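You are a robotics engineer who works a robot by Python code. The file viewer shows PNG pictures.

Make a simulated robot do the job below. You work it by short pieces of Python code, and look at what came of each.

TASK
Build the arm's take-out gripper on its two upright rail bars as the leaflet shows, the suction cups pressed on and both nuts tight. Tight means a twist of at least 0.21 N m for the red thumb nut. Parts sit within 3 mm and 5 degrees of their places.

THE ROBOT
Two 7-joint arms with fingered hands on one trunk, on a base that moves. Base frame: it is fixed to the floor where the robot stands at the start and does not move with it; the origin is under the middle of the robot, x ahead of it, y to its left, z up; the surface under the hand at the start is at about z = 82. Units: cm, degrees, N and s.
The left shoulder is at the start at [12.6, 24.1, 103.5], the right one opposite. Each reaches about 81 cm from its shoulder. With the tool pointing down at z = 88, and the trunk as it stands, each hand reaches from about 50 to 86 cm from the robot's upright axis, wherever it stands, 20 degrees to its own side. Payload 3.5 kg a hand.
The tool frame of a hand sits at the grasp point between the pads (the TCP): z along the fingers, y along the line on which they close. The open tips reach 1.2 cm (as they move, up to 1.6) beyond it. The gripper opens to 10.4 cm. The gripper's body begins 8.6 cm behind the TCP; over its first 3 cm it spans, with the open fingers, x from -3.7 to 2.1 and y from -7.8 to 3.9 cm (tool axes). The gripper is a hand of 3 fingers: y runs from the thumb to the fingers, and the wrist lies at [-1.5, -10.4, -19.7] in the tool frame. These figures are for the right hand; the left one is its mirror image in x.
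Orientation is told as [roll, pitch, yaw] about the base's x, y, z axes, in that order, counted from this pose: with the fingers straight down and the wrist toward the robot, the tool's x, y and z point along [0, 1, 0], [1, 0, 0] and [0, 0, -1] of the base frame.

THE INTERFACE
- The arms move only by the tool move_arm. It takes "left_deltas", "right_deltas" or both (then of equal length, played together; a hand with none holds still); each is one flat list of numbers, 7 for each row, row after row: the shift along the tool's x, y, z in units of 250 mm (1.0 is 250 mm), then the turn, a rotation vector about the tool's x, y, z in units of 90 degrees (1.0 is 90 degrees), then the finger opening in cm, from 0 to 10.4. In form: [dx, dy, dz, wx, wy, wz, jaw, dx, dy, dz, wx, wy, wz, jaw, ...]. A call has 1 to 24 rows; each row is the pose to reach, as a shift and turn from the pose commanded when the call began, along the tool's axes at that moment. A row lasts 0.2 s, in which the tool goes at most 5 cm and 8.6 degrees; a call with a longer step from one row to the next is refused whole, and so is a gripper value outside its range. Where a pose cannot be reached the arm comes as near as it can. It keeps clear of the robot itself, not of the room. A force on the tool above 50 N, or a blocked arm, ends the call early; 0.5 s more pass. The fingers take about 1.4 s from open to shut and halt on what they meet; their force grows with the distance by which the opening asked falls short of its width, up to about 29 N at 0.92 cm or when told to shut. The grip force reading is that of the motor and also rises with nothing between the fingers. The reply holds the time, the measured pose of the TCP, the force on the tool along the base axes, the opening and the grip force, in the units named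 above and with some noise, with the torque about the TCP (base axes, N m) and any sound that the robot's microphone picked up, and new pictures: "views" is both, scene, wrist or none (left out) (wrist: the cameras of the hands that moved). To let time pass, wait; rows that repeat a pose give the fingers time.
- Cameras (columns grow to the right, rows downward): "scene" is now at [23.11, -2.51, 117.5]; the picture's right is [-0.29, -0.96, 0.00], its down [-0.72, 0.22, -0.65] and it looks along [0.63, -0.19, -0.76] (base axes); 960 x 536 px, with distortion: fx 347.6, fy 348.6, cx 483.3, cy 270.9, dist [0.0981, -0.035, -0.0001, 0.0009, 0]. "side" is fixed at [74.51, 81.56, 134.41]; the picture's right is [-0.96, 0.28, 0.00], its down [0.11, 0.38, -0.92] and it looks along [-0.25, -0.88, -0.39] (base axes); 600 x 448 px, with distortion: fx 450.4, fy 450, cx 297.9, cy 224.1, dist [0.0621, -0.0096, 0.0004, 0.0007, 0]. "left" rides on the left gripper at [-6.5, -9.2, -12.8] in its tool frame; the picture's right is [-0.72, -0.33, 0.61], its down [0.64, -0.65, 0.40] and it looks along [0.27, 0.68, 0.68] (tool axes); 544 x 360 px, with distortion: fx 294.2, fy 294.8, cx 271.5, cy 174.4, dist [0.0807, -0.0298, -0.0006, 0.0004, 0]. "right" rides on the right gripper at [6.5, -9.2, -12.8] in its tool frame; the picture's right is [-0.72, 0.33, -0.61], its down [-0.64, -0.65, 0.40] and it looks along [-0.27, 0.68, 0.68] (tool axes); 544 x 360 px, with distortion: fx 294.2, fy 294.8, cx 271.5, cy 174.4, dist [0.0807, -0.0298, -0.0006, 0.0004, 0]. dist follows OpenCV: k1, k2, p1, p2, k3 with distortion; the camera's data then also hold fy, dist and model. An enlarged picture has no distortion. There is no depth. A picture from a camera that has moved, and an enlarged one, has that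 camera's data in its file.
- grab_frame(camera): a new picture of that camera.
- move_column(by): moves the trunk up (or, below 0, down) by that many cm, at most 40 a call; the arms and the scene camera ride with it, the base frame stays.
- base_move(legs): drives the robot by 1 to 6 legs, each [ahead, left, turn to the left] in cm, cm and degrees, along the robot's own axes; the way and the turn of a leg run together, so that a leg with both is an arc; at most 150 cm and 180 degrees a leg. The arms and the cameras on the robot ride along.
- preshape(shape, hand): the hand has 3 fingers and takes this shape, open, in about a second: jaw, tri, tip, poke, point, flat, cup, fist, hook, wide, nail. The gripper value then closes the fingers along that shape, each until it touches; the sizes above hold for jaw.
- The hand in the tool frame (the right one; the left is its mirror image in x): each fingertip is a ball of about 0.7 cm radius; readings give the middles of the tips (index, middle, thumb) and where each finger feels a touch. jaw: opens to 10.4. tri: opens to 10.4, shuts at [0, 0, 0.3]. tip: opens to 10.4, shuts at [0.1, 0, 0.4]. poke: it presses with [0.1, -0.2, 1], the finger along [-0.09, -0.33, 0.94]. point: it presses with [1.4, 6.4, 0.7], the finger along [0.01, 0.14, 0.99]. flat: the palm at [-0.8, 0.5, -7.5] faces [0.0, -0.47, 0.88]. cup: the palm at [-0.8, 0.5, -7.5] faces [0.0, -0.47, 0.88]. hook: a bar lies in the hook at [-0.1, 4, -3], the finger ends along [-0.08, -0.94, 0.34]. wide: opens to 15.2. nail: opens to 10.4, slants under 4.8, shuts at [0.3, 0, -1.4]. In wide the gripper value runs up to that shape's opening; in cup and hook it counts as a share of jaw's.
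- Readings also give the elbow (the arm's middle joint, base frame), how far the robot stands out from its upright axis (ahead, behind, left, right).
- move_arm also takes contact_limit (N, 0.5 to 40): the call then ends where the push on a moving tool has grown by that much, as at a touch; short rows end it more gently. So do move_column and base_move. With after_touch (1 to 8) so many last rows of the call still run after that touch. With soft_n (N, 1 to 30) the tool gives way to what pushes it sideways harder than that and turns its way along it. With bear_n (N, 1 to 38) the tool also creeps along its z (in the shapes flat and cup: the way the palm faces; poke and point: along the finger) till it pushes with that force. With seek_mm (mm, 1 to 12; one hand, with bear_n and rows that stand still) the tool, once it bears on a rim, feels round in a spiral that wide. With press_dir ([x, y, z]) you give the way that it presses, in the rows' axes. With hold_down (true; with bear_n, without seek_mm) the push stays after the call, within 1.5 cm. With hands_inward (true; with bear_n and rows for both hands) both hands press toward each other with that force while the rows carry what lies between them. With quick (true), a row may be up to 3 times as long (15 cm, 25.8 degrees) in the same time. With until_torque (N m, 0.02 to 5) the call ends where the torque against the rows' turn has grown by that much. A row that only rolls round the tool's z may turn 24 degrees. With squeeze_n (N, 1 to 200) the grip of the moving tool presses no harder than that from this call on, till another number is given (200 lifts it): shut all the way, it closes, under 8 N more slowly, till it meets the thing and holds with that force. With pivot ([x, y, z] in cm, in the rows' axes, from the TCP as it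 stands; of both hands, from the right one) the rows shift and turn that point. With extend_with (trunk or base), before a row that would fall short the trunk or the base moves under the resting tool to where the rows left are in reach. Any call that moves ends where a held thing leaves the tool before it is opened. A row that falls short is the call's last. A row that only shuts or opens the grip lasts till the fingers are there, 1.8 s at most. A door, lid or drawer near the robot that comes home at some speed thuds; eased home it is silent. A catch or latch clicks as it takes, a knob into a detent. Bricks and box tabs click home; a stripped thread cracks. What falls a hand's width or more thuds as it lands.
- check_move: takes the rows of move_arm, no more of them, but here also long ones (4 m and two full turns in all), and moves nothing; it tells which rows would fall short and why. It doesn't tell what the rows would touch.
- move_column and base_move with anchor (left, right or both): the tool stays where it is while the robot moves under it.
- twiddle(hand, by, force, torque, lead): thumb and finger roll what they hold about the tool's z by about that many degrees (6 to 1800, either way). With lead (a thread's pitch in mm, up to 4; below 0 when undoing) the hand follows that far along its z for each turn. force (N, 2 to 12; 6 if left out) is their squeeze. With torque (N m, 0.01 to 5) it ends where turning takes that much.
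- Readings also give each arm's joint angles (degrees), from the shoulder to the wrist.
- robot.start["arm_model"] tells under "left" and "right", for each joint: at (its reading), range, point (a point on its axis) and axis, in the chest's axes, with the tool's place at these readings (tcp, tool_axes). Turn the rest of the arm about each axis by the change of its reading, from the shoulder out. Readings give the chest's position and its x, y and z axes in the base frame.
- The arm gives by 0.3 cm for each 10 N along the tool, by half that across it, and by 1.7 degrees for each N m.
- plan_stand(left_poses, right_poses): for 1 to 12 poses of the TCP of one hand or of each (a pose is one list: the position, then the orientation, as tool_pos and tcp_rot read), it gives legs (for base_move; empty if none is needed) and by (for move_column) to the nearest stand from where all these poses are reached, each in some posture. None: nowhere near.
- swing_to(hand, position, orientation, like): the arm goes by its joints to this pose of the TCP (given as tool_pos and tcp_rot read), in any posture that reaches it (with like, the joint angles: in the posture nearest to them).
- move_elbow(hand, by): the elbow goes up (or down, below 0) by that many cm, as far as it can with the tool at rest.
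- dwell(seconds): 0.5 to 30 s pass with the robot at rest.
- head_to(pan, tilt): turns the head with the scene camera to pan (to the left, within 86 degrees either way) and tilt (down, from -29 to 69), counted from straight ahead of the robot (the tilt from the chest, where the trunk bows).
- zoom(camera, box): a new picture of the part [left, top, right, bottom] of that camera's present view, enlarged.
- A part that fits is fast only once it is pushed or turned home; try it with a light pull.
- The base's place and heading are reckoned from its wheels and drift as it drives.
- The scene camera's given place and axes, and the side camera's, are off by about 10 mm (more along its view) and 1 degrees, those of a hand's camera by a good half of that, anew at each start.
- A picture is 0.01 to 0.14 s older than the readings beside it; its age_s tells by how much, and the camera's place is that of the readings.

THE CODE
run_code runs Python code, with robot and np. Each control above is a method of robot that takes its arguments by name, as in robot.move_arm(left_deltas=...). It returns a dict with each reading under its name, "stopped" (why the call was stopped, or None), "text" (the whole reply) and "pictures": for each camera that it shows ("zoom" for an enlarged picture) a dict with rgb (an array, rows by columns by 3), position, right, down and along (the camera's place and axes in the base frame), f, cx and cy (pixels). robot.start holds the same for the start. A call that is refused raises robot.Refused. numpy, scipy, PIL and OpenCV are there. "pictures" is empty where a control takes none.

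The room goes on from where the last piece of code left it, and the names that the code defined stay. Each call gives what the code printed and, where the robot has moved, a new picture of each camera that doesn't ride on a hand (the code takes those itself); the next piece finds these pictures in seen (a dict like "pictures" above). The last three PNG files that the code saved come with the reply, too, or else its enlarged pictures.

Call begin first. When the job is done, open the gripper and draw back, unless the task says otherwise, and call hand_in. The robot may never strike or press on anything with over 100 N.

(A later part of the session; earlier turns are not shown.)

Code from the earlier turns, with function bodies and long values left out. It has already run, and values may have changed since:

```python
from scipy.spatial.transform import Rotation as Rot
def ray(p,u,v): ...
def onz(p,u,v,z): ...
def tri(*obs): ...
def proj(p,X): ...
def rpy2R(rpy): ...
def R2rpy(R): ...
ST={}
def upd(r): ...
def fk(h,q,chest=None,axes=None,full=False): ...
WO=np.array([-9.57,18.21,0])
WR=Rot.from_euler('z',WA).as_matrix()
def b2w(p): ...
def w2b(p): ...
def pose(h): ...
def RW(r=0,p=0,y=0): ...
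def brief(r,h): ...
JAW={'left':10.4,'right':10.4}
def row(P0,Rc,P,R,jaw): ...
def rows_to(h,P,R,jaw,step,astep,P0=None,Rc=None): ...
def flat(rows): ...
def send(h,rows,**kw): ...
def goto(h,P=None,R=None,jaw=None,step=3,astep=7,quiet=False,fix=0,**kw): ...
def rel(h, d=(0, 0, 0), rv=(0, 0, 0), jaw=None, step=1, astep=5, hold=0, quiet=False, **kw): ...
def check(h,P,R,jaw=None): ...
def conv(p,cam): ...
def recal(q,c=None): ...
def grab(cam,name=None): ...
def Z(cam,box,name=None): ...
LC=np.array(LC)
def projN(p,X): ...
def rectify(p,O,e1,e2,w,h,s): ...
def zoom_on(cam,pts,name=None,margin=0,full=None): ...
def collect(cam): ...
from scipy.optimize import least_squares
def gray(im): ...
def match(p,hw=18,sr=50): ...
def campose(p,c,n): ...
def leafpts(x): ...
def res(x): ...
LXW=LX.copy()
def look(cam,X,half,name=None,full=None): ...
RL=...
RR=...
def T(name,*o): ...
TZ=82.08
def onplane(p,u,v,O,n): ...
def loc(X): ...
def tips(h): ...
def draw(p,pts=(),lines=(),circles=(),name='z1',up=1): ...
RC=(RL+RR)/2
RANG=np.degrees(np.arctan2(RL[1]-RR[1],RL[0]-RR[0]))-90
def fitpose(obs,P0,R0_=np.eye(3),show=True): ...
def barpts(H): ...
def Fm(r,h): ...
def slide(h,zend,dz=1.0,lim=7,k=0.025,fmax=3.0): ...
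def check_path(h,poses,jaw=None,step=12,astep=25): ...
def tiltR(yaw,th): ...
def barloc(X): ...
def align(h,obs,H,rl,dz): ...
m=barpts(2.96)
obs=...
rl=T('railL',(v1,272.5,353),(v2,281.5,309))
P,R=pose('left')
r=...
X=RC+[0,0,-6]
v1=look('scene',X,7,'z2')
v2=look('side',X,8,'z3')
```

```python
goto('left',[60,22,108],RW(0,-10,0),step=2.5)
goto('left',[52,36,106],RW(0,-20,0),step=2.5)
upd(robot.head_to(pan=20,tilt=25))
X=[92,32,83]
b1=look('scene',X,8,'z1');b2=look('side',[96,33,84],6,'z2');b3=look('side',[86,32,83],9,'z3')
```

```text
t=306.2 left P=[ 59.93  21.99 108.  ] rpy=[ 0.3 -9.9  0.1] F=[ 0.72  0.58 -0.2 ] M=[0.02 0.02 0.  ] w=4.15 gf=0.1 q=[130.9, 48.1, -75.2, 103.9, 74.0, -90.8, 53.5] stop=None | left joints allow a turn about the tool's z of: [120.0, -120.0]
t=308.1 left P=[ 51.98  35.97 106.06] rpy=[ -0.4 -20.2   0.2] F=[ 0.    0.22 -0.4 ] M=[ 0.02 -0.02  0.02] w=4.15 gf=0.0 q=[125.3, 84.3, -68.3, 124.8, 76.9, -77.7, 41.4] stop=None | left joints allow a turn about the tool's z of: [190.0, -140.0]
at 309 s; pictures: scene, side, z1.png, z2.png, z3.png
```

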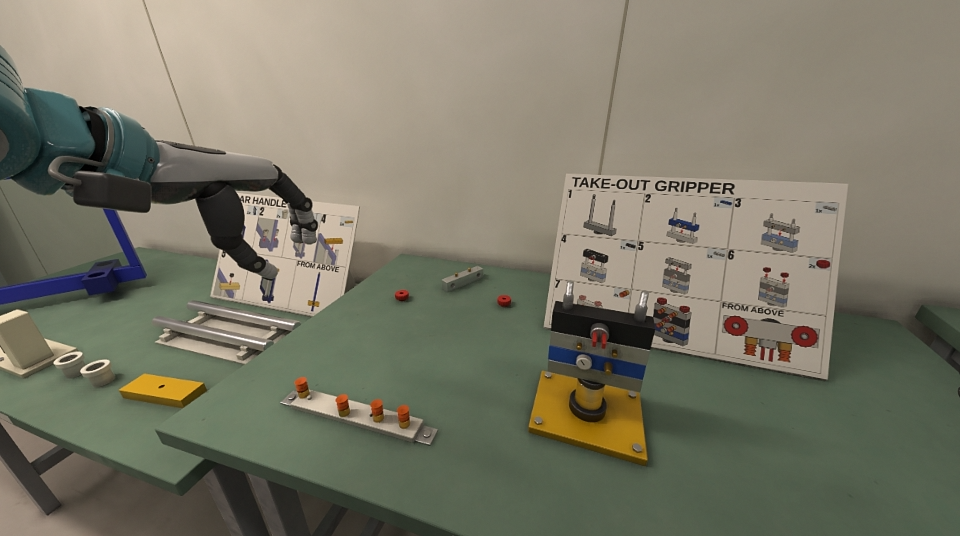

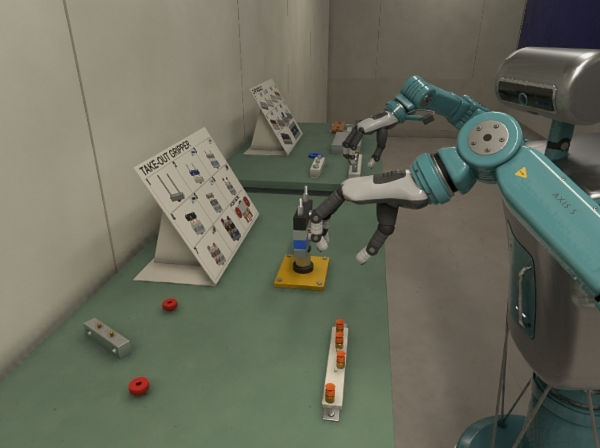

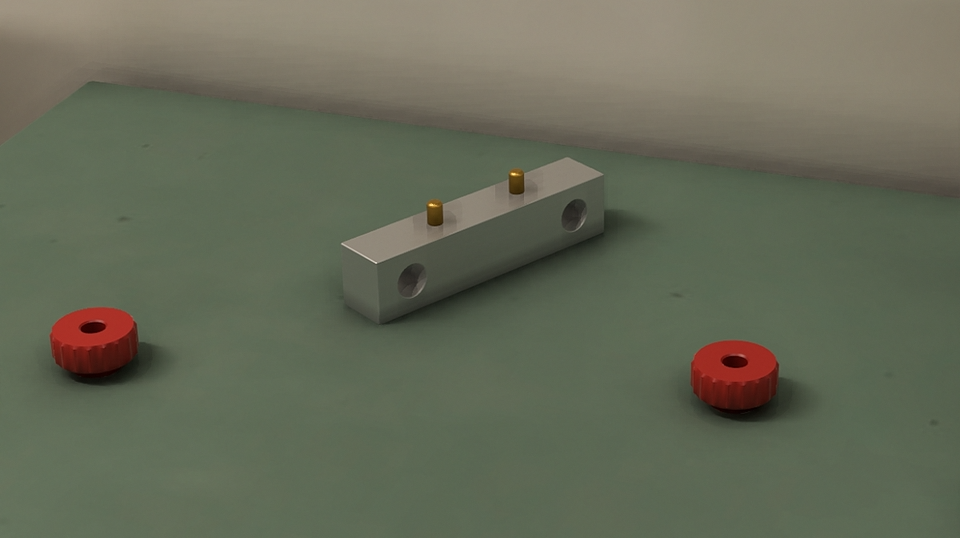

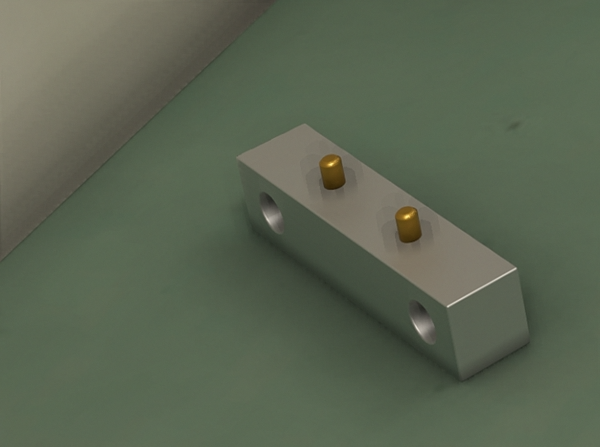

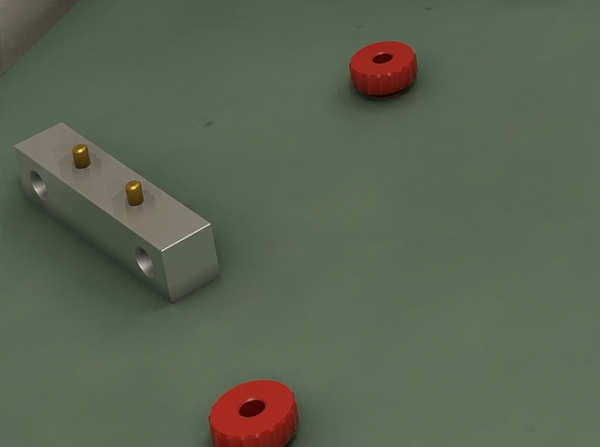

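```python
g1=T('farL',(b1,567,157),(b2,237,158));g2=T('farR',(b1,604,174),(b2,305,124))
g3=T('nearL',(b1,342,244),(b2,447,307));g4=T('nearR',(b1,378,263),(b2,517,267))
GC=(g1+g2+g3+g4)/4;gang=np.degrees(np.arctan2(*(g1+g2-g3-g4)[[1,0]]));print(GC,gang,np.linalg.norm(g1-g2),np.linalg.norm(g1-g3))
n1=T('n',(b1,516.5,173),(b2,331,159));n2=T('n',(b1,434.5,203),(b2,406.5,212));print(np.linalg.norm(n1-n2),(n1+n2)/2)
NA=T('nutA',(b1,92.5,327),(b3,252,408));NB=T('nutB',(b1,734.5,361),(b3,382.5,58.5))
print('nut dia',88*((NB-b1['position'])@b1['along'])/b1['f'],'hole',27*((NB-b1['position'])@b1['along'])/b1['f'])
print('table back',onz(b1,90,81,TZ),onz(b1,900,190,TZ))
print(ST['stands out'],b2w(ST['chest position']))
def bpose(P,R): return [*map(float,w2b(P)),*map(float,R2rpy(WR@R))]
ps=[bpose(GC+[0,0,-1],RW(42,0,gang)),bpose(GC+[0,0,6],RW(42,0,gang)),bpose(NA,RW(0,0,0)),bpose(NB,RW(0,0,0)),bpose(NB+[0,0,6],RW(0,0,0))]
print(robot.plan_stand(left_poses=ps)['text'])
ps[0]=bpose(GC+[0,0,-1],RW(-42,0,gang));ps[1]=bpose(GC+[0,0,6],RW(-42,0,gang))
print(robot.plan_stand(left_poses=ps)['text'])
```

```text
farL [99.11 31.1  84.6 ] [0.07 0.07]
farR [98.12 29.18 84.6 ] [0.06 0.06]
nearL [89.34 36.31 84.58] [0.03 0.03]
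nearR [88.33 34.4  84.61] [0.04 0.04]
[93.72 32.75 84.6 ] -28.09260350861755 2.154813616111228 11.06903824622078
n [95.45 31.79 85.47] [0.02 0.02]
n [91.94 33.7  85.48] [0.04 0.04]
3.998405733435915 [93.7  32.75 85.47]
nutA [82.32 42.67 83.62] [0.04 0.04]
nutB [87.46 20.73 83.64] [0.05 0.05]
nut dia 3.0017712572417854 hole 0.9209979993810024
table back [104.89  56.64  82.08] [105.88  18.91  82.08]
[57.8, 24.0, 60.4, 58.5] [ 10.9   -0.41 103.69]
legs: [[15.0, 0.0, 0.0], [0.0, 0.0, -15.0]]
by: 0.0
legs: [[30.0, 22.5, 0.0], [0.0, 0.0, -30.0]]
by: 10.0
at 309 s; pictures: scene, side
```

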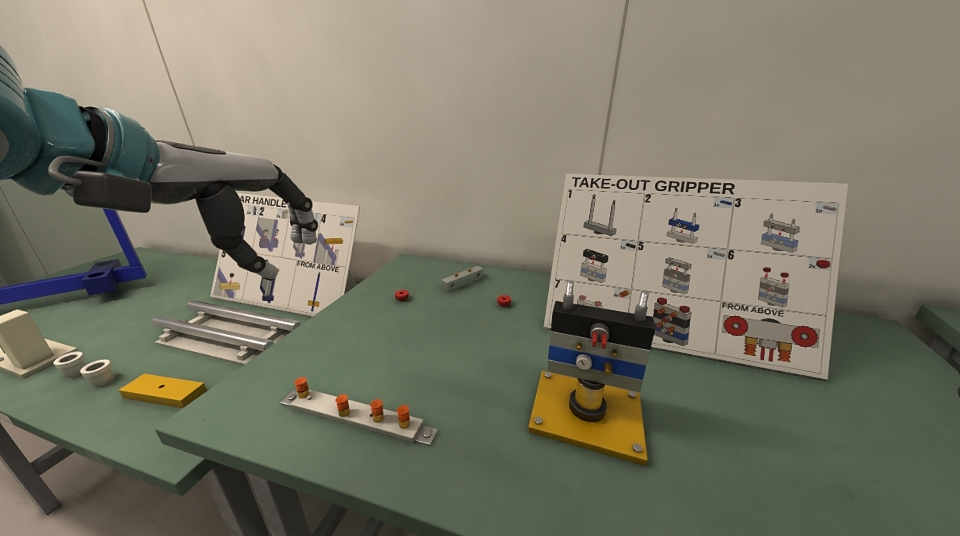

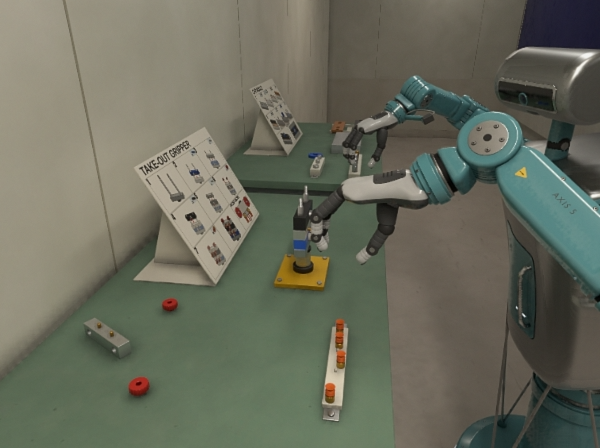

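```python
WO0,WR0=WO.copy(),WR.copy()
def conv(p,cam):
    q=dict(p);q['cam']=cam
    wo,wr=(WO0,WR0) if cam=='side' else (WO,WR)
    q['P0']=wr.T@(np.array(p['position'],float)-wo);M=wr.T@np.array([p['right'],p['down'],p['along']],float).T
    u,s,vt=np.linalg.svd(M);q['R0']=u@vt
    return recal(q)
def reloc(apply=True):
    global WO,WR
    p=zoom_on('scene',LC,margin=6);m=match(p);X=LXW[m[:,0].astype(int)]
    def rs(x):
        Q=Rot.from_euler('z',x[2],degrees=True).as_matrix()
        return (projN(p,(X-RC)@Q.T+RC+[x[0],x[1],0])-m[:,3:5]).ravel()
    s=least_squares(rs,np.zeros(3),loss='soft_l1');x=s.x;print('reloc',len(m),x,'rms',np.std(s.fun))
    if apply:
        Q=Rot.from_euler('z',x[2],degrees=True).as_matrix()
        WO=WO+WR@(RC+[x[0],x[1],0]-Q@RC);WR=WR@Q
    return x
upd(robot.head_to(pan=-5,tilt=25));reloc(False)
goto('right',[48,-26,104],RW(0,-15,15),step=2.5)
r=upd(robot.base_move(legs=[[15.5,0,0]],contact_limit=15));print(r['stopped'],r['robot x, y, heading'],r['clock'])
upd(robot.head_to(pan=-5,tilt=25));reloc();reloc(False)
p=look('scene',RC,5);draw(p,pts=[RL,RR],name='z1');print(pose('left')[0],pose('right')[0])
```

```text
reloc 140 [-0.   -0.02  0.01] rms 0.07423713625566188
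t=311.7 right P=[ 48.04 -26.08 104.14] rpy=[  0.1 -15.3  15.2] F=[-0.54 -0.04 -0.4 ] M=[0. 0. 0.] w=3.87 gf=0.1 q=[149.8, 77.4, -92.9, 134.2, 87.0, -72.9, 46.7] stop=None | right joints allow a turn about the tool's z of: [130.0, -210.0]
None [4.84, 10.7, -26.2] 315.2
reloc 149 [0.19 0.   0.08] rms 0.07972811864273262
reloc 150 [-0. -0. -0.] rms 0.08271585467786309
[ 67.67  35.98 106.17] [ 63.5  -26.03 104.13]
at 316 s; pictures: scene, side, z1.png
```

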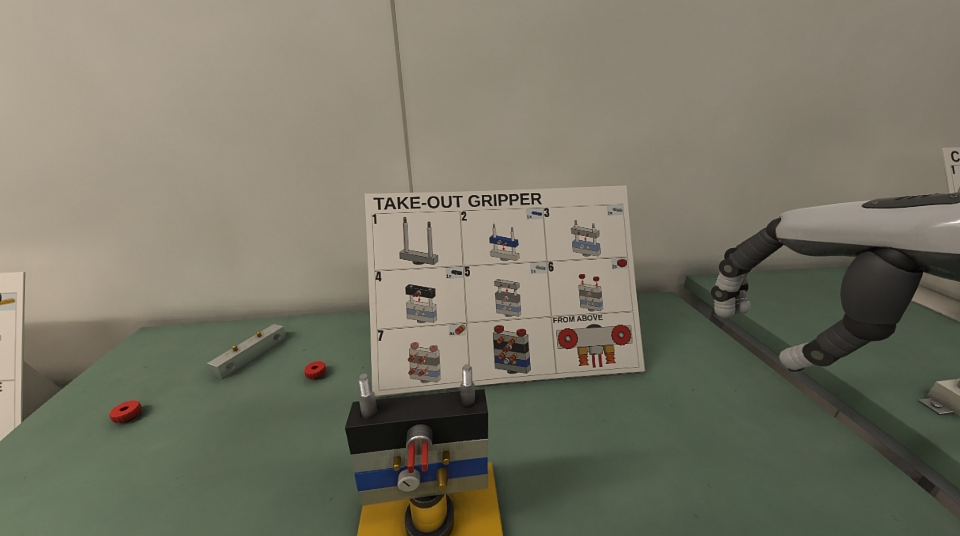

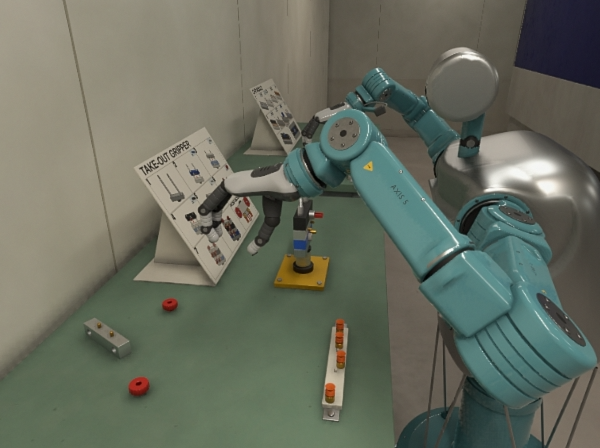

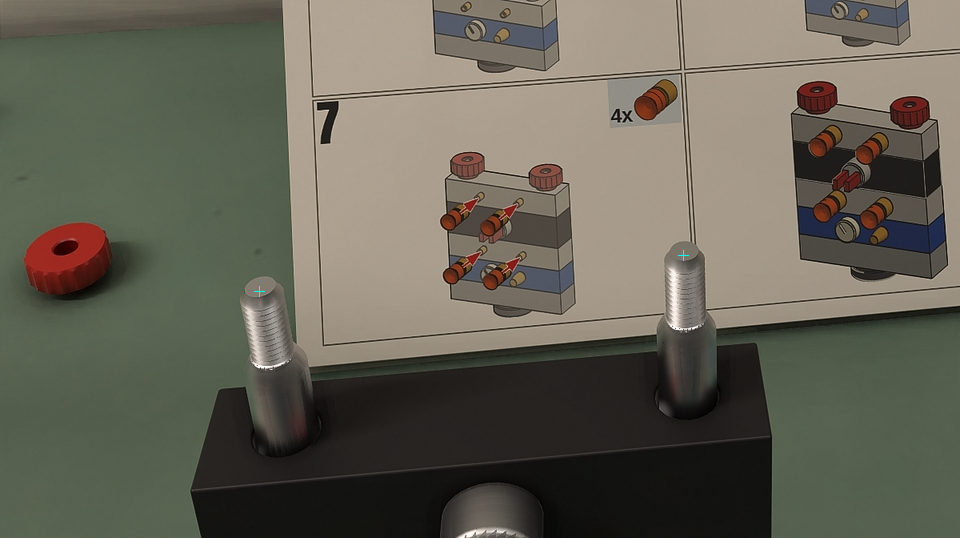

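```python
hdir=RW(0,0,gang)[:,0];adir=RW(0,0,gang)[:,1]
GP=np.array([GC[0],GC[1],83.6])-hdir*0.33
Rg=RW(42,0,gang)
check_path('left',[([80,32,98],RW(20,0,-15)),(GP+[0,0,6],Rg),(GP,Rg),([72,28,87],RW(20,0,0)),([70,26,84],RW(-38,0,20))])
r=upd(robot.preshape(shape='wide',hand='left'));JAW['left']=15.2
goto('left',[80,32,98],RW(20,0,-15),jaw=12.6,step=2.5)
goto('left',GP+[0,0,5],Rg,step=2,astep=5)
upd(robot.head_to(pan=20,tilt=30))
print(b2w(ST['left_elbow']))
p=look('left',GC,7);draw(p,pts=[g1,g2,g3,g4,n1,n2],name='z1',up=2);
```

```text
10 every row is in reach
t=319.0 left P=[80.1  32.11 98.13] rpy=[ 20.     0.1  -14.88] F=[-0.63 -0.53 -0.4 ] M=[-0.   -0.02  0.  ] w=12.5 gf=0.0 q=[120.1, 53.6, -80.5, 96.2, 67.4, -82.8, 19.7] stop=None | left joints allow a turn about the tool's z of: [90.0, -140.0]
t=321.3 left P=[93.49 32.29 88.56] rpy=[ 42.2   -0.1  -28.08] F=[ 0.18 -0.14 -0.3 ] M=[-0.04 -0.02 -0.01] w=12.49 gf=0.1 q=[108.3, 38.1, -89.5, 72.4, 45.6, -58.1, 4.6] stop=None | left joints allow a turn about the tool's z of: [50.0, -100.0]
[ 54.12  39.96 103.84]
at 323 s; pictures: scene, side, z1.png
```

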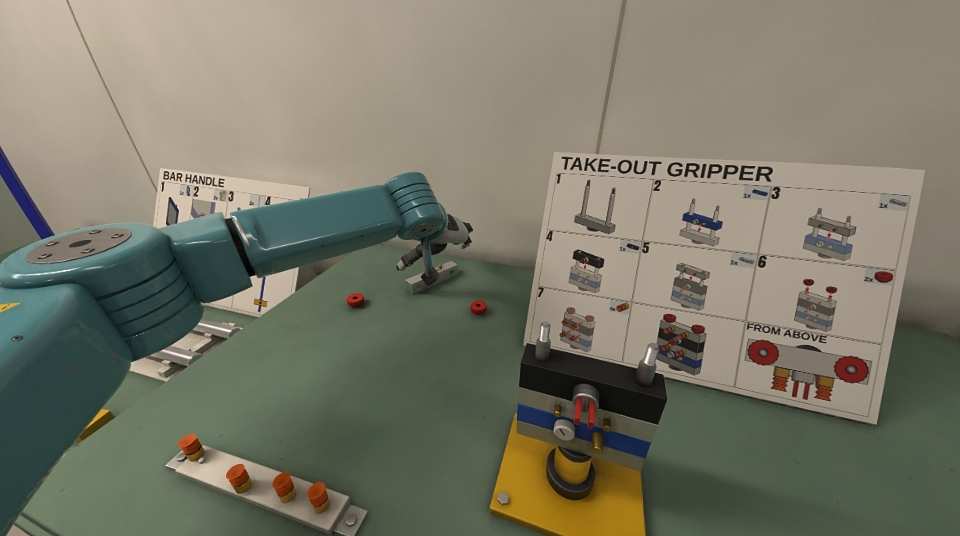

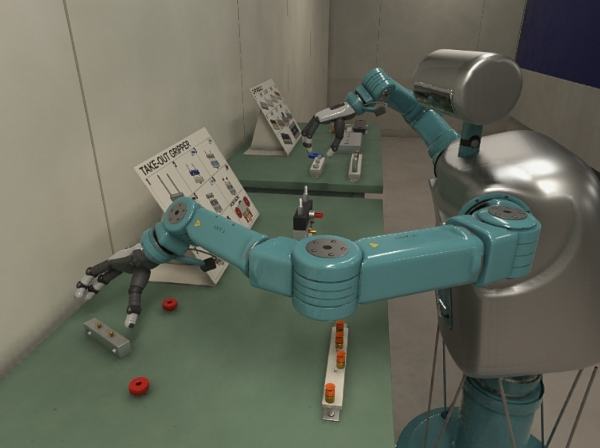

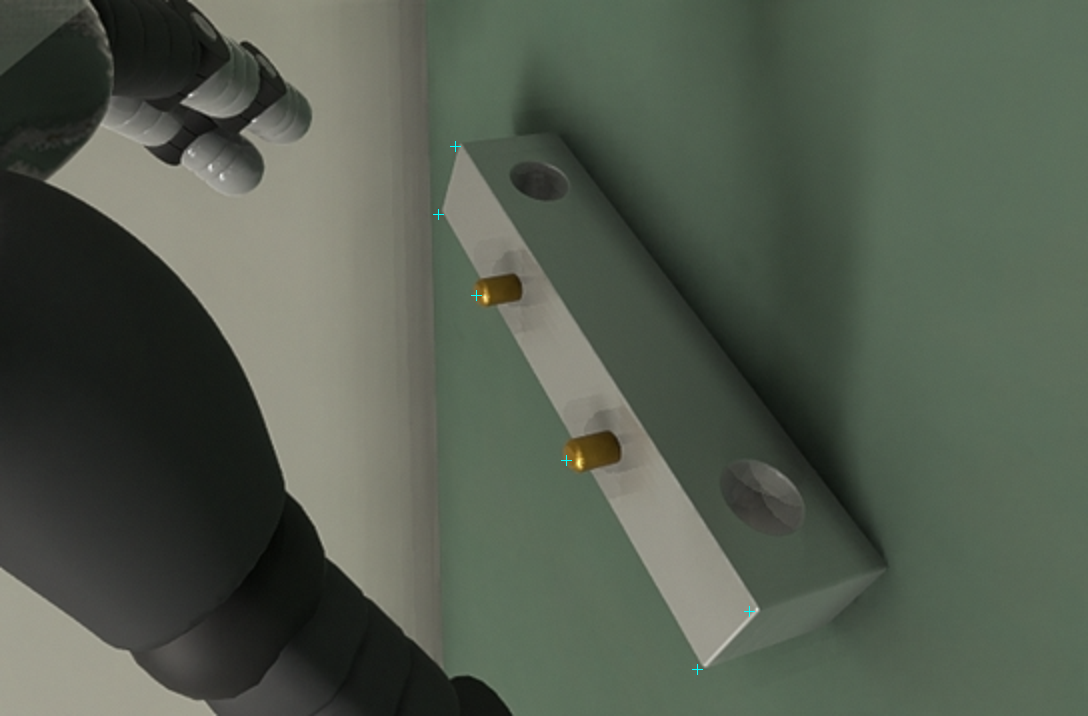

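```python
def settle(h,Pt,tol=0.08,n=4,g=0.7,**kw):
    for i in range(n):
        e=np.array(Pt)-pose(h)[0]
        if np.linalg.norm(e)<tol: break
        r=rel(h,e*g,quiet=True,**kw)
        if r['stopped']: print(r['stopped']);break
    print('settle',i,pose(h)[0]-Pt)
GP[2]=83.52
P,R=pose('left')
r=rel('left',GP-P,step=0.5,contact_limit=3)
settle('left',GP)
def barloc(X): d=X-np.array([GC[0],GC[1],83.27]);return np.c_[d@adir,d@hdir,d[:,2]]
print(barloc(tips('left')))
r=rel('left',jaw=11.6,hold=2)
r=rel('left',jaw=9,hold=4,squeeze_n=13)
print(barloc(tips('left')))
r=rel('left',(0,0,1.5),step=0.4,hold=3)
p=look('left',pose('left')[0],7,'z1');p=look('side',pose('left')[0],6,'z2')
```

```text
t=325.1 left P=[93.57 32.59 83.34] rpy=[ 42.    -0.3  -28.08] F=[-0.4   0.81 -0.2 ] M=[-0.01  0.   -0.02] w=12.49 gf=0.2 q=[102.6, 37.9, -89.9, 71.3, 40.5, -53.8, 8.4] stop=None | left joints allow a turn about the tool's z of: [50.0, -100.0]
settle 3 [-0.05  0.06 -0.06]
[[ 6.86 -1.    0.15]
 [ 6.91  0.33  1.1 ]
 [-7.25 -0.58  0.46]]
t=328.9 left P=[93.54 32.48 83.51] rpy=[ 42.1   -0.2  -28.28] F=[ 1.02 -1.17  1.  ] M=[0.   0.04 0.03] w=11.58 gf=2.7 q=[102.7, 37.9, -89.9, 71.6, 40.5, -54.2, 8.4] stop=None | left_mean force: [-0.06, -0.01, 0.51] ; left_touch: [[-0.5, 5.69, -0.39], [1.08, 5.73, 0.15], [0.09, -5.54, -0.69]] ; right_mean force: [-0.08, -0.32, -0.24] ; left joints allow a turn about the tool's z of: [50.0, -100.0]
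t=330.3 left P=[93.51 32.49 83.52] rpy=[ 42.1   -0.3  -28.08] F=[ 0.13 -0.27  0.6 ] M=[ 0.02 -0.01 -0.02] w=11.17 gf=13.0 q=[102.7, 38.0, -89.8, 71.7, 40.4, -54.1, 8.5] stop=None | left_mean force: [-0.38, 0.18, 0.87] ; left_touch: [[-0.52, 5.83, -0.2], [1.09, 5.83, 0.21], [0.08, -5.42, -0.82]] ; right_mean force: [-0.06, -0.09, -0.07] ; left joints allow a turn about the tool's z of: [50.0, -100.0]
[[ 6.21 -0.72 -0.24]
 [ 6.2   0.67  0.91]
 [-5.89 -0.43  0.16]]
t=331.9 left P=[93.61 32.35 84.97] rpy=[ 42.    -0.3  -28.18] F=[ 0.22 -0.45 -2.5 ] M=[0.   0.   0.01] w=11.0 gf=13.1 q=[105.6, 37.9, -91.5, 71.8, 42.8, -54.8, 7.9] stop=None | left_mean force: [-0.36, 0.3, -1.75] ; left_touch: [[-0.6, 5.58, -0.06], [1.12, 5.54, 0.25], [0.03, -5.65, -0.79]] ; right_mean force: [0.04, 0.28, 0.22] ; left joints allow a turn about the tool's z of: [50.0, -100.0]
at 332 s; pictures: scene, side, z1.png, z2.png
```

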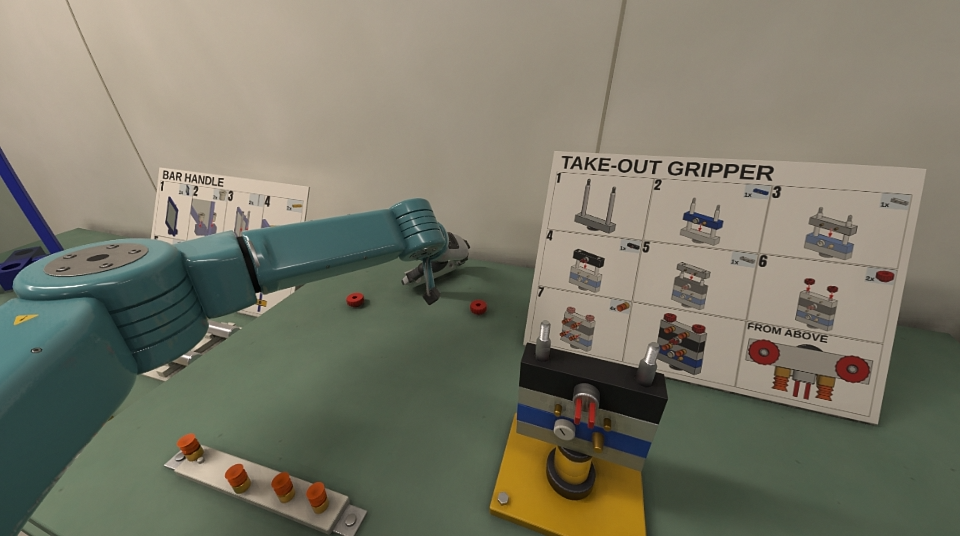

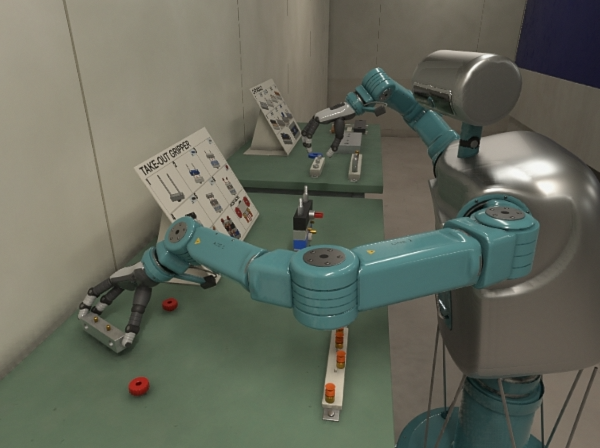

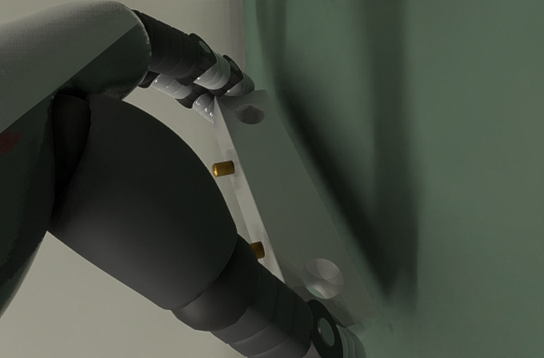

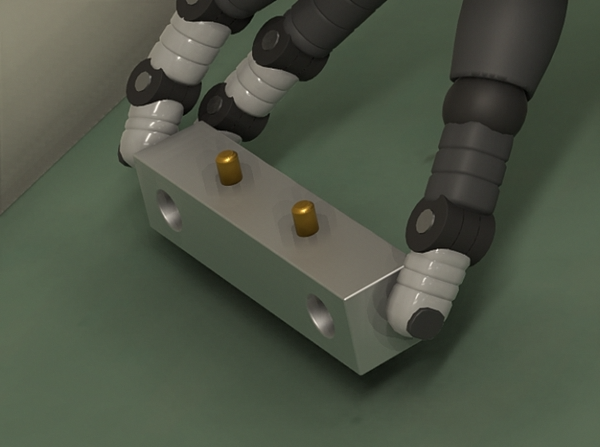

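```python
r=goto('left',[84,31,86],RW(30,0,-15),step=1.2,astep=4);print(b2w(ST['left_elbow']))
r=goto('left',[74,27,85.6],RW(10,0,5),step=1.2,astep=4);print(b2w(ST['left_elbow']))
r=goto('left',[73,26,84.9],RW(-37,0,18),step=1.2,astep=4);print(b2w(ST['left_elbow']))
upd(robot.head_to(pan=25,tilt=40))
r=rel('left',(0,0,-1.7),step=0.2,contact_limit=2.0)
p=look('scene',pose('left')[0],6,'z1');p=look('side',pose('left')[0],6,'z2');p=look('left',pose('left')[0],7,'z3')
```

```text
t=334.1 left P=[84.05 31.2  86.18] rpy=[ 30.4    0.2  -14.88] F=[ 0.12 -1.39 -1.1 ] M=[-0.01 -0.02  0.02] w=10.05 gf=13.3 q=[107.4, 47.9, -88.0, 95.6, 46.6, -74.8, 27.7] stop=None | left_touch: [[-0.5, 5.71, -0.22], [1.07, 5.86, 0.16], [-0.11, -5.37, -0.63]] ; left joints allow a turn about the tool's z of: [90.0, -130.0]
[ 50.63  43.94 102.9 ]
t=336.6 left P=[73.83 27.09 85.84] rpy=[9.7  0.2  4.92] F=[-0.01 -0.67 -0.5 ] M=[-0.   -0.01 -0.01] w=11.16 gf=12.7 q=[103.9, 56.1, -81.0, 116.8, 54.0, -87.9, 61.0] stop=None | left_touch: [[-0.57, 5.84, -0.18], [1.06, 5.83, 0.16], [-0.11, -5.47, -0.56]] ; left joints allow a turn about the tool's z of: [200.0, -140.0]
[ 47.92  47.1  102.24]
t=339.7 left P=[73.11 25.85 84.64] rpy=[-36.7   -0.1   17.92] F=[ 0.09  0.27 -1.6 ] M=[ 0.01 -0.   -0.01] w=11.06 gf=12.5 q=[84.9, 77.6, -72.4, 122.7, 56.9, -44.4, 86.6] stop=None | left_touch: [[-0.52, 5.61, -0.11], [1.11, 5.59, 0.2], [0.02, -5.61, -0.57]] ; left joints allow a turn about the tool's z of: [20.0, -120.0]
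[ 37.29  52.63 100.21]
t=342.8 left P=[73.09 25.85 83.93] rpy=[-37.2   -0.2   17.82] F=[ 0.67 -0.45 -0.2 ] M=[ 0.01 -0.06  0.01] w=11.12 gf=12.9 q=[83.4, 77.6, -72.6, 122.5, 55.3, -42.7, 87.5] stop=stopped in row 7 (left hand): the force on the tool changed by as much as was asked; the commanded pose now lies on the row's line, as far along as the tool got | left_touch: [[-0.53, 5.79, -0.17], [1.18, 5.68, 0.19], [-0.15, -5.36, -0.6]] ; left joints allow a turn about the tool's z of: [20.0, -120.0] ; stopped in row 7 (left hand): the force on the tool changed by as much as was asked; the commanded pose now lies on the row's line, as far along as the tool got
at 343 s; pictures: scene, side, z1.png, z2.png, z3.png
```

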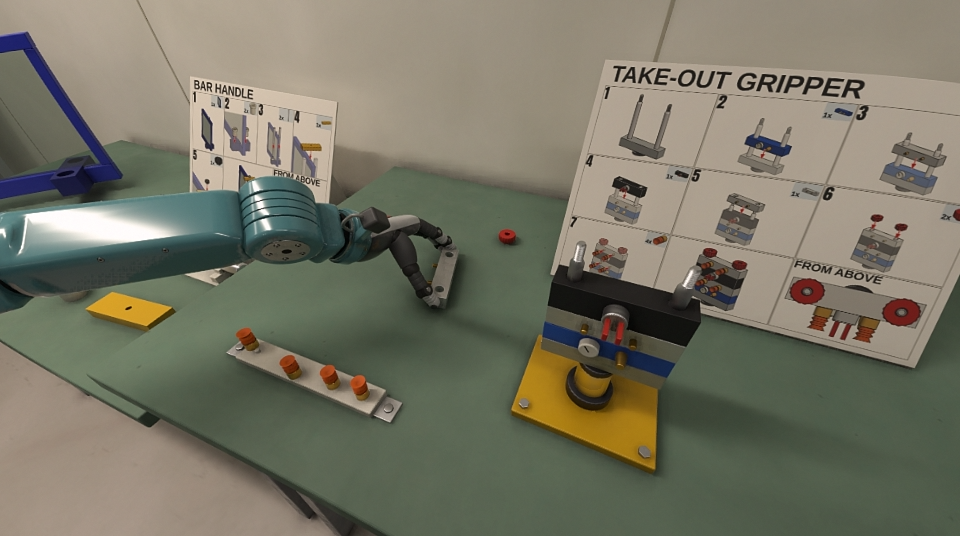

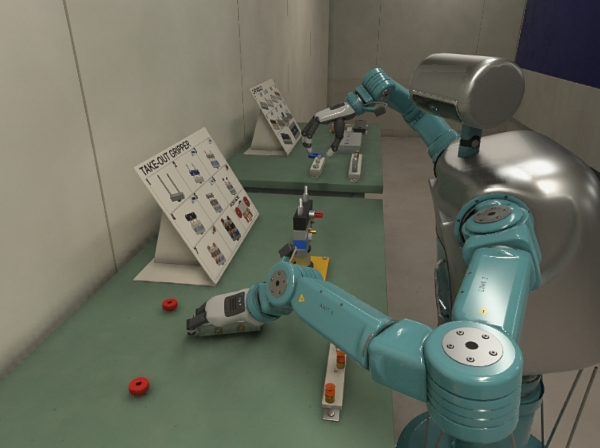

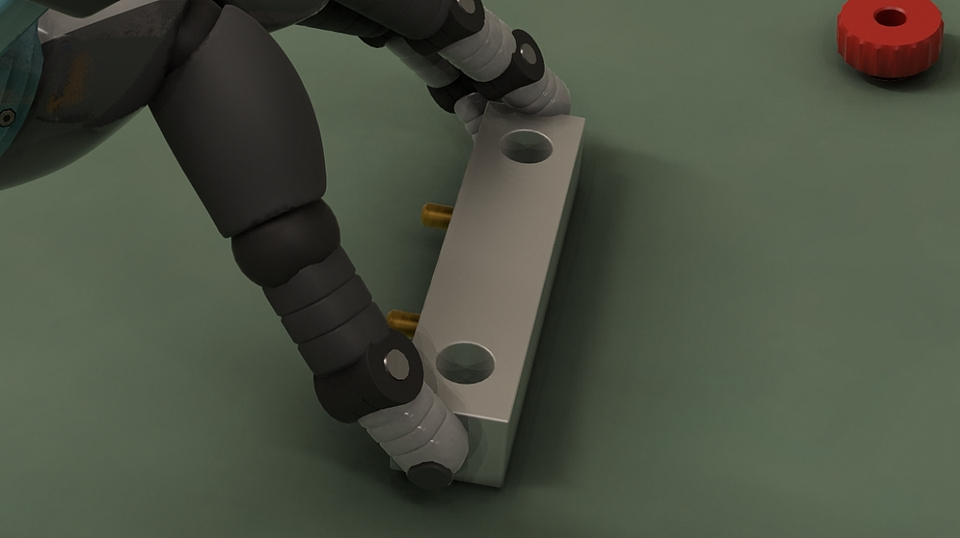

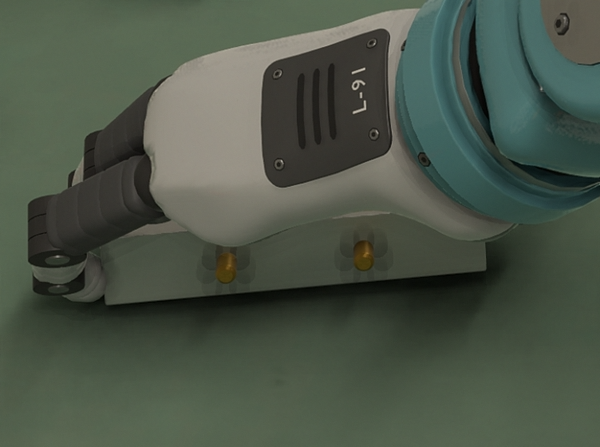

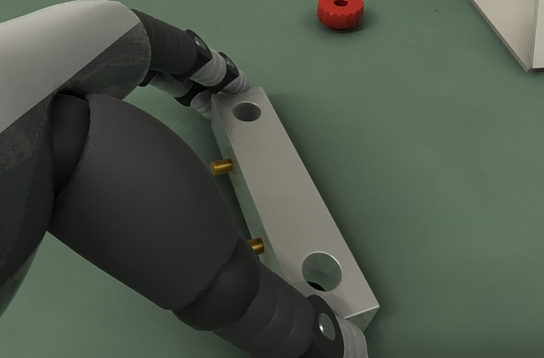

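```python
r=rel('left',jaw=12.8,hold=3)
r=rel('left',(0,1,5),step=1)
r=goto('left',[73,27,93],RW(0,0,-30),step=2)
r=upd(robot.preshape(shape='jaw',hand='left'));JAW['left']=10.4
r=goto('left',[73,25.5,91],RW(0,0,-72),jaw=4,step=2)
X=[73,25.5,83.5]
b1=look('scene',X,5,'z1');b2=look('side',X,5,'z2');b3=look('left',X,6,'z3')
check_path('left',[([70,22,105],RW(0,0,-40)),([63.3,2,105],RW(0,0,1)),([63.3,2,100],RW(0,0,1))])
```

```text
t=344.5 left P=[73.09 25.85 83.93] rpy=[-37.2   -0.1   17.82] F=[ 0.58 -0.05 -0.1 ] M=[-0.01  0.   -0.02] w=12.94 gf=0.2 q=[83.5, 77.6, -72.6, 122.4, 55.5, -42.7, 87.4] stop=None | left_mean force: [0.05, 0.16, -0.21] ; right_mean force: [0.17, -0.05, 0.16] ; left joints allow a turn about the tool's z of: [20.0, -120.0]
t=346.1 left P=[73.23 26.7  88.64] rpy=[-37.2   -0.1   17.82] F=[ 0.54  0.26 -0.2 ] M=[0. 0. 0.] w=12.95 gf=0.0 q=[88.4, 78.9, -68.4, 122.3, 65.8, -48.2, 81.4] stop=None | left joints allow a turn about the tool's z of: [20.0, -120.0]
t=348.3 left P=[72.86 27.24 93.26] rpy=[  0.2    0.3  -30.08] F=[0.09 0.27 0.  ] M=[ 0.03 -0.01  0.04] w=12.95 gf=0.1 q=[104.1, 64.5, -66.8, 107.9, 86.1, -74.0, 13.7] stop=None | left joints allow a turn about the tool's z of: [130.0, -180.0]
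t=351.0 left P=[73.23 25.31 90.94] rpy=[  0.     0.   -72.18] F=[0.05 0.13 1.4 ] M=[ 0.    0.   -0.04] w=3.91 gf=0.1 q=[99.5, 56.1, -64.4, 89.6, 108.7, -79.9, -38.6] stop=None | left joints allow a turn about the tool's z of: [120.0, -220.0]
5 every row is in reach
at 351 s; pictures: scene, side, z1.png, z2.png, z3.png
```

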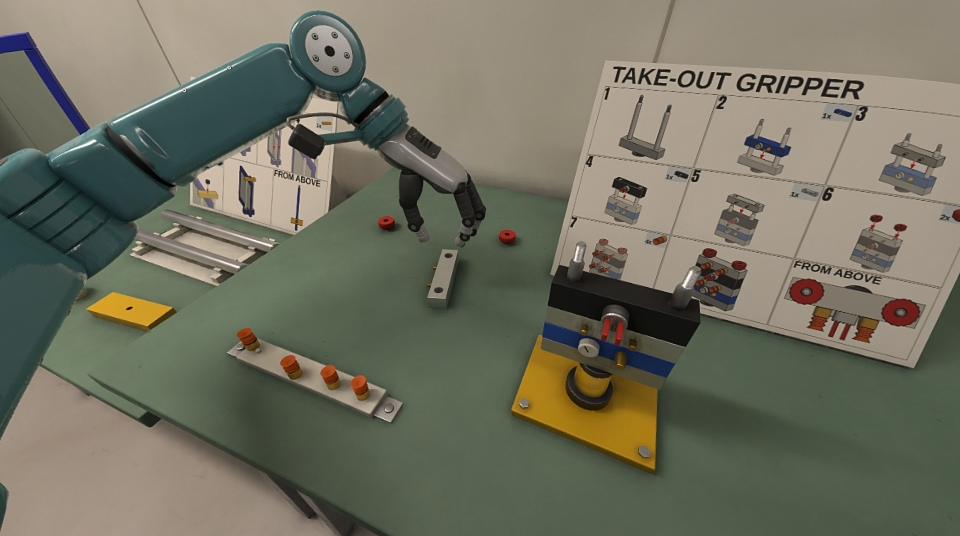

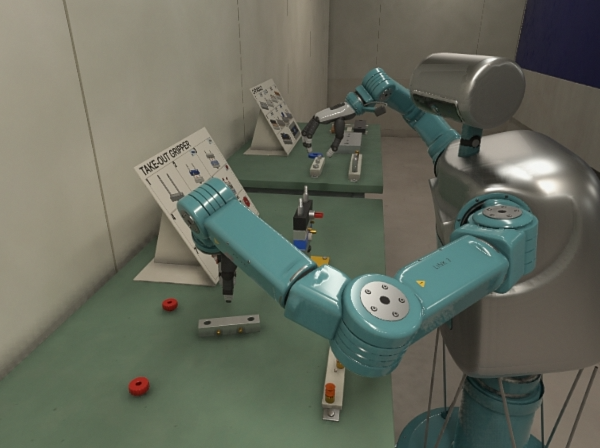

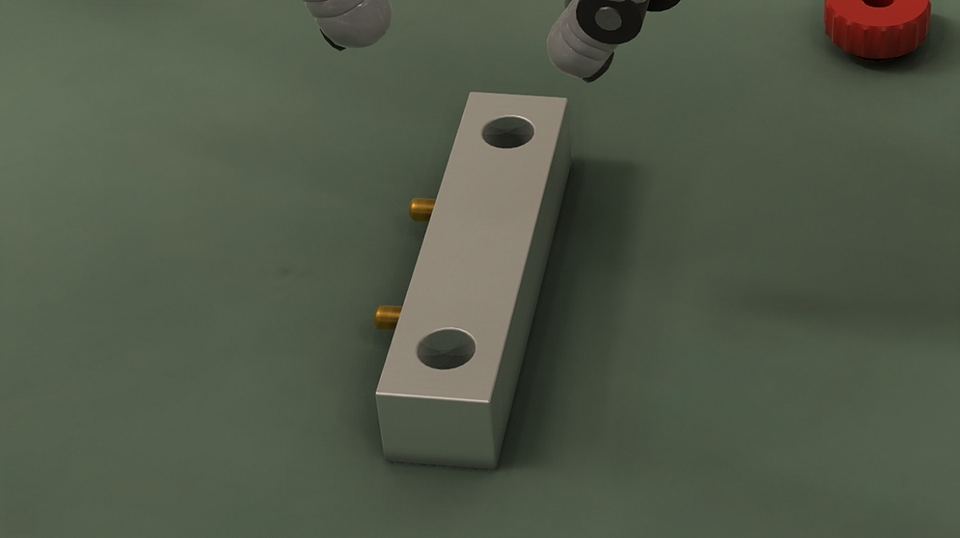

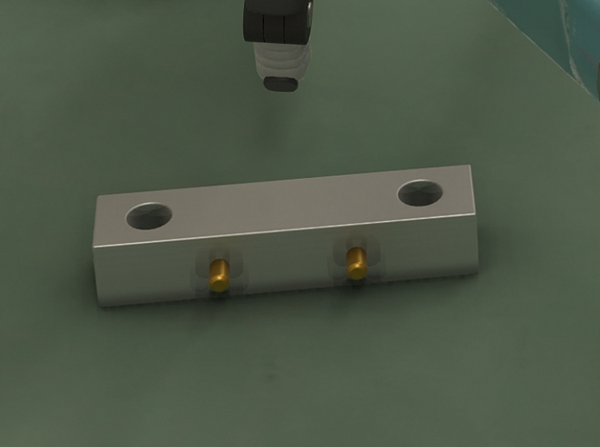

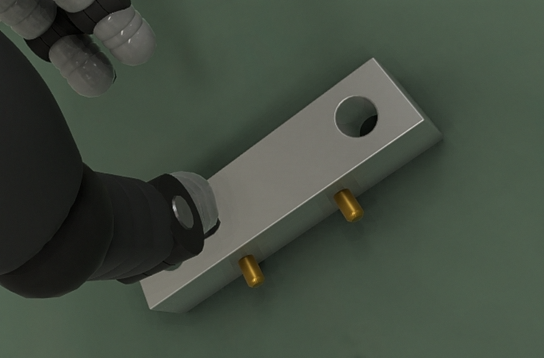

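```python
h1=T('far',(b1,508,132),(b2,149.5,216));h2=T('near',(b1,446,348),(b2,420.5,193),(b3,356.5,117))
GC=(h1+h2)/2;gang=np.degrees(np.arctan2(*(h1-h2)[[1,0]]));print(GC,gang)
Rg=RW(0,0,gang-90);GP=np.array([GC[0],GC[1],83.85])-Rg[:,0]*0.12
goto('left',GP+[0,0,2.5],Rg,jaw=3.8,step=1.5)
P,R=pose('left')
r=rel('left',GP-P,step=0.5,contact_limit=3)
assert not r['stopped']
r=rel('left',jaw=0,hold=3,squeeze_n=18)
r=rel('left',(0,0,3),step=0.8,hold=2)
p=look('left',pose('left')[0],5,'z1')
assert r['left_grip_width']>1.6
r=goto('left',[70,23,100],RW(0,0,-40),step=2,astep=5)
r=goto('left',[66,18,105.5],RW(0,0,RANG-8),step=2,astep=5)
r=goto('left',[RC[0],RC[1]-0.1,105.0],RW(0,0,RANG),step=2,astep=5)
upd(robot.head_to(pan=0,tilt=30))
X=RC+[0,0,1.5]
v1=look('scene',X,4.5,'z2');v2=look('side',X,4.5,'z3')
```

```text
far [77.16 26.87 84.25] [0.02 0.02]
near [69.58 24.41 84.25] [0.07 0.05 0.08]
[73.37 25.64 84.25] 17.92258740598396
t=352.2 left P=[73.24 25.74 86.32] rpy=[  0.     0.   -72.08] F=[ 0.94 -0.1   1.  ] M=[-0.01  0.03  0.  ] w=3.92 gf=0.0 q=[93.5, 57.4, -64.9, 90.6, 106.9, -75.1, -41.7] stop=None | left joints allow a turn about the tool's z of: [130.0, -220.0]
t=353.6 left P=[73.13 25.56 83.88] rpy=[ -0.1    0.   -72.08] F=[-0.31  0.18 -0.3 ] M=[-0.01 -0.    0.02] w=3.92 gf=0.0 q=[90.5, 57.6, -65.4, 91.3, 105.7, -72.4, -42.7] stop=None | left joints allow a turn about the tool's z of: [130.0, -200.0]
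t=355.2 left P=[73.13 25.56 83.87] rpy=[  0.     0.   -72.08] F=[-0.27  0.09 -0.3 ] M=[ 0.01 -0.02  0.  ] w=2.12 gf=18.1 q=[90.5, 57.7, -65.3, 91.3, 105.7, -72.3, -42.7] stop=None | left_mean force: [0.0, -0.26, 0.15] ; left_touch: [[-0.6, 1.35, 0.32], [1.06, 1.25, 0.45], [0.03, -1.4, 0.33]] ; right_mean force: [0.08, 0.07, 0.02] ; left joints allow a turn about the tool's z of: [130.0, -200.0]
t=356.8 left P=[73.09 25.53 86.93] rpy=[  0.     0.   -72.08] F=[-0.09 -0.04 -1.9 ] M=[0.01 0.   0.03] w=2.04 gf=17.9 q=[93.5, 57.2, -63.8, 91.1, 106.5, -76.0, -40.6] stop=None | left_mean force: [-0.3, -0.02, -1.31] ; left_touch: [[-0.61, 1.19, 0.31], [1.09, 1.23, 0.35], [0.08, -1.4, 0.23]] ; right_mean force: [0.11, 0.06, -0.04] ; left joints allow a turn about the tool's z of: [130.0, -220.0]
t=358.7 left P=[ 69.93  23.03 100.04] rpy=[  0.     0.   -39.88] F=[ 0.18  0.09 -1.4 ] M=[ 0.    0.04 -0.02] w=2.04 gf=18.1 q=[112.4, 59.6, -63.5, 107.9, 95.5, -81.9, 11.0] stop=None | left_touch: [[-0.62, 1.14, 0.27], [1.12, 1.19, 0.38], [0.06, -1.29, 0.34]] ; left joints allow a turn about the tool's z of: [110.0, -180.0]
t=360.5 left P=[ 66.23  17.94 105.46] rpy=[ 0.   -0.1  -6.98] F=[ 0.4  -0.36 -1.7 ] M=[-0.    0.01  0.02] w=2.04 gf=17.7 q=[128.3, 48.3, -67.6, 116.6, 86.5, -99.9, 60.6] stop=None | left_touch: [[-0.66, 1.2, 0.29], [1.11, 1.2, 0.4], [0.04, -1.45, 0.28]] ; left joints allow a turn about the tool's z of: [140.0, -130.0]
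t=362.8 left P=[ 63.1    1.97 104.89] rpy=[-0.1   0.1   1.32] F=[-0.49 -0.35 -1.  ] M=[-0.02  0.01  0.01] w=2.04 gf=18.1 q=[139.0, 19.0, -79.5, 109.6, 88.1, -100.7, 91.0] stop=None | left_touch: [[-0.64, 1.24, 0.42], [0.99, 1.21, 0.49], [-0.1, -1.43, 0.34]] ; left joints allow a turn about the tool's z of: [160.0, -110.0]
at 364 s; pictures: scene, side, z1.png, z2.png, z3.png
```

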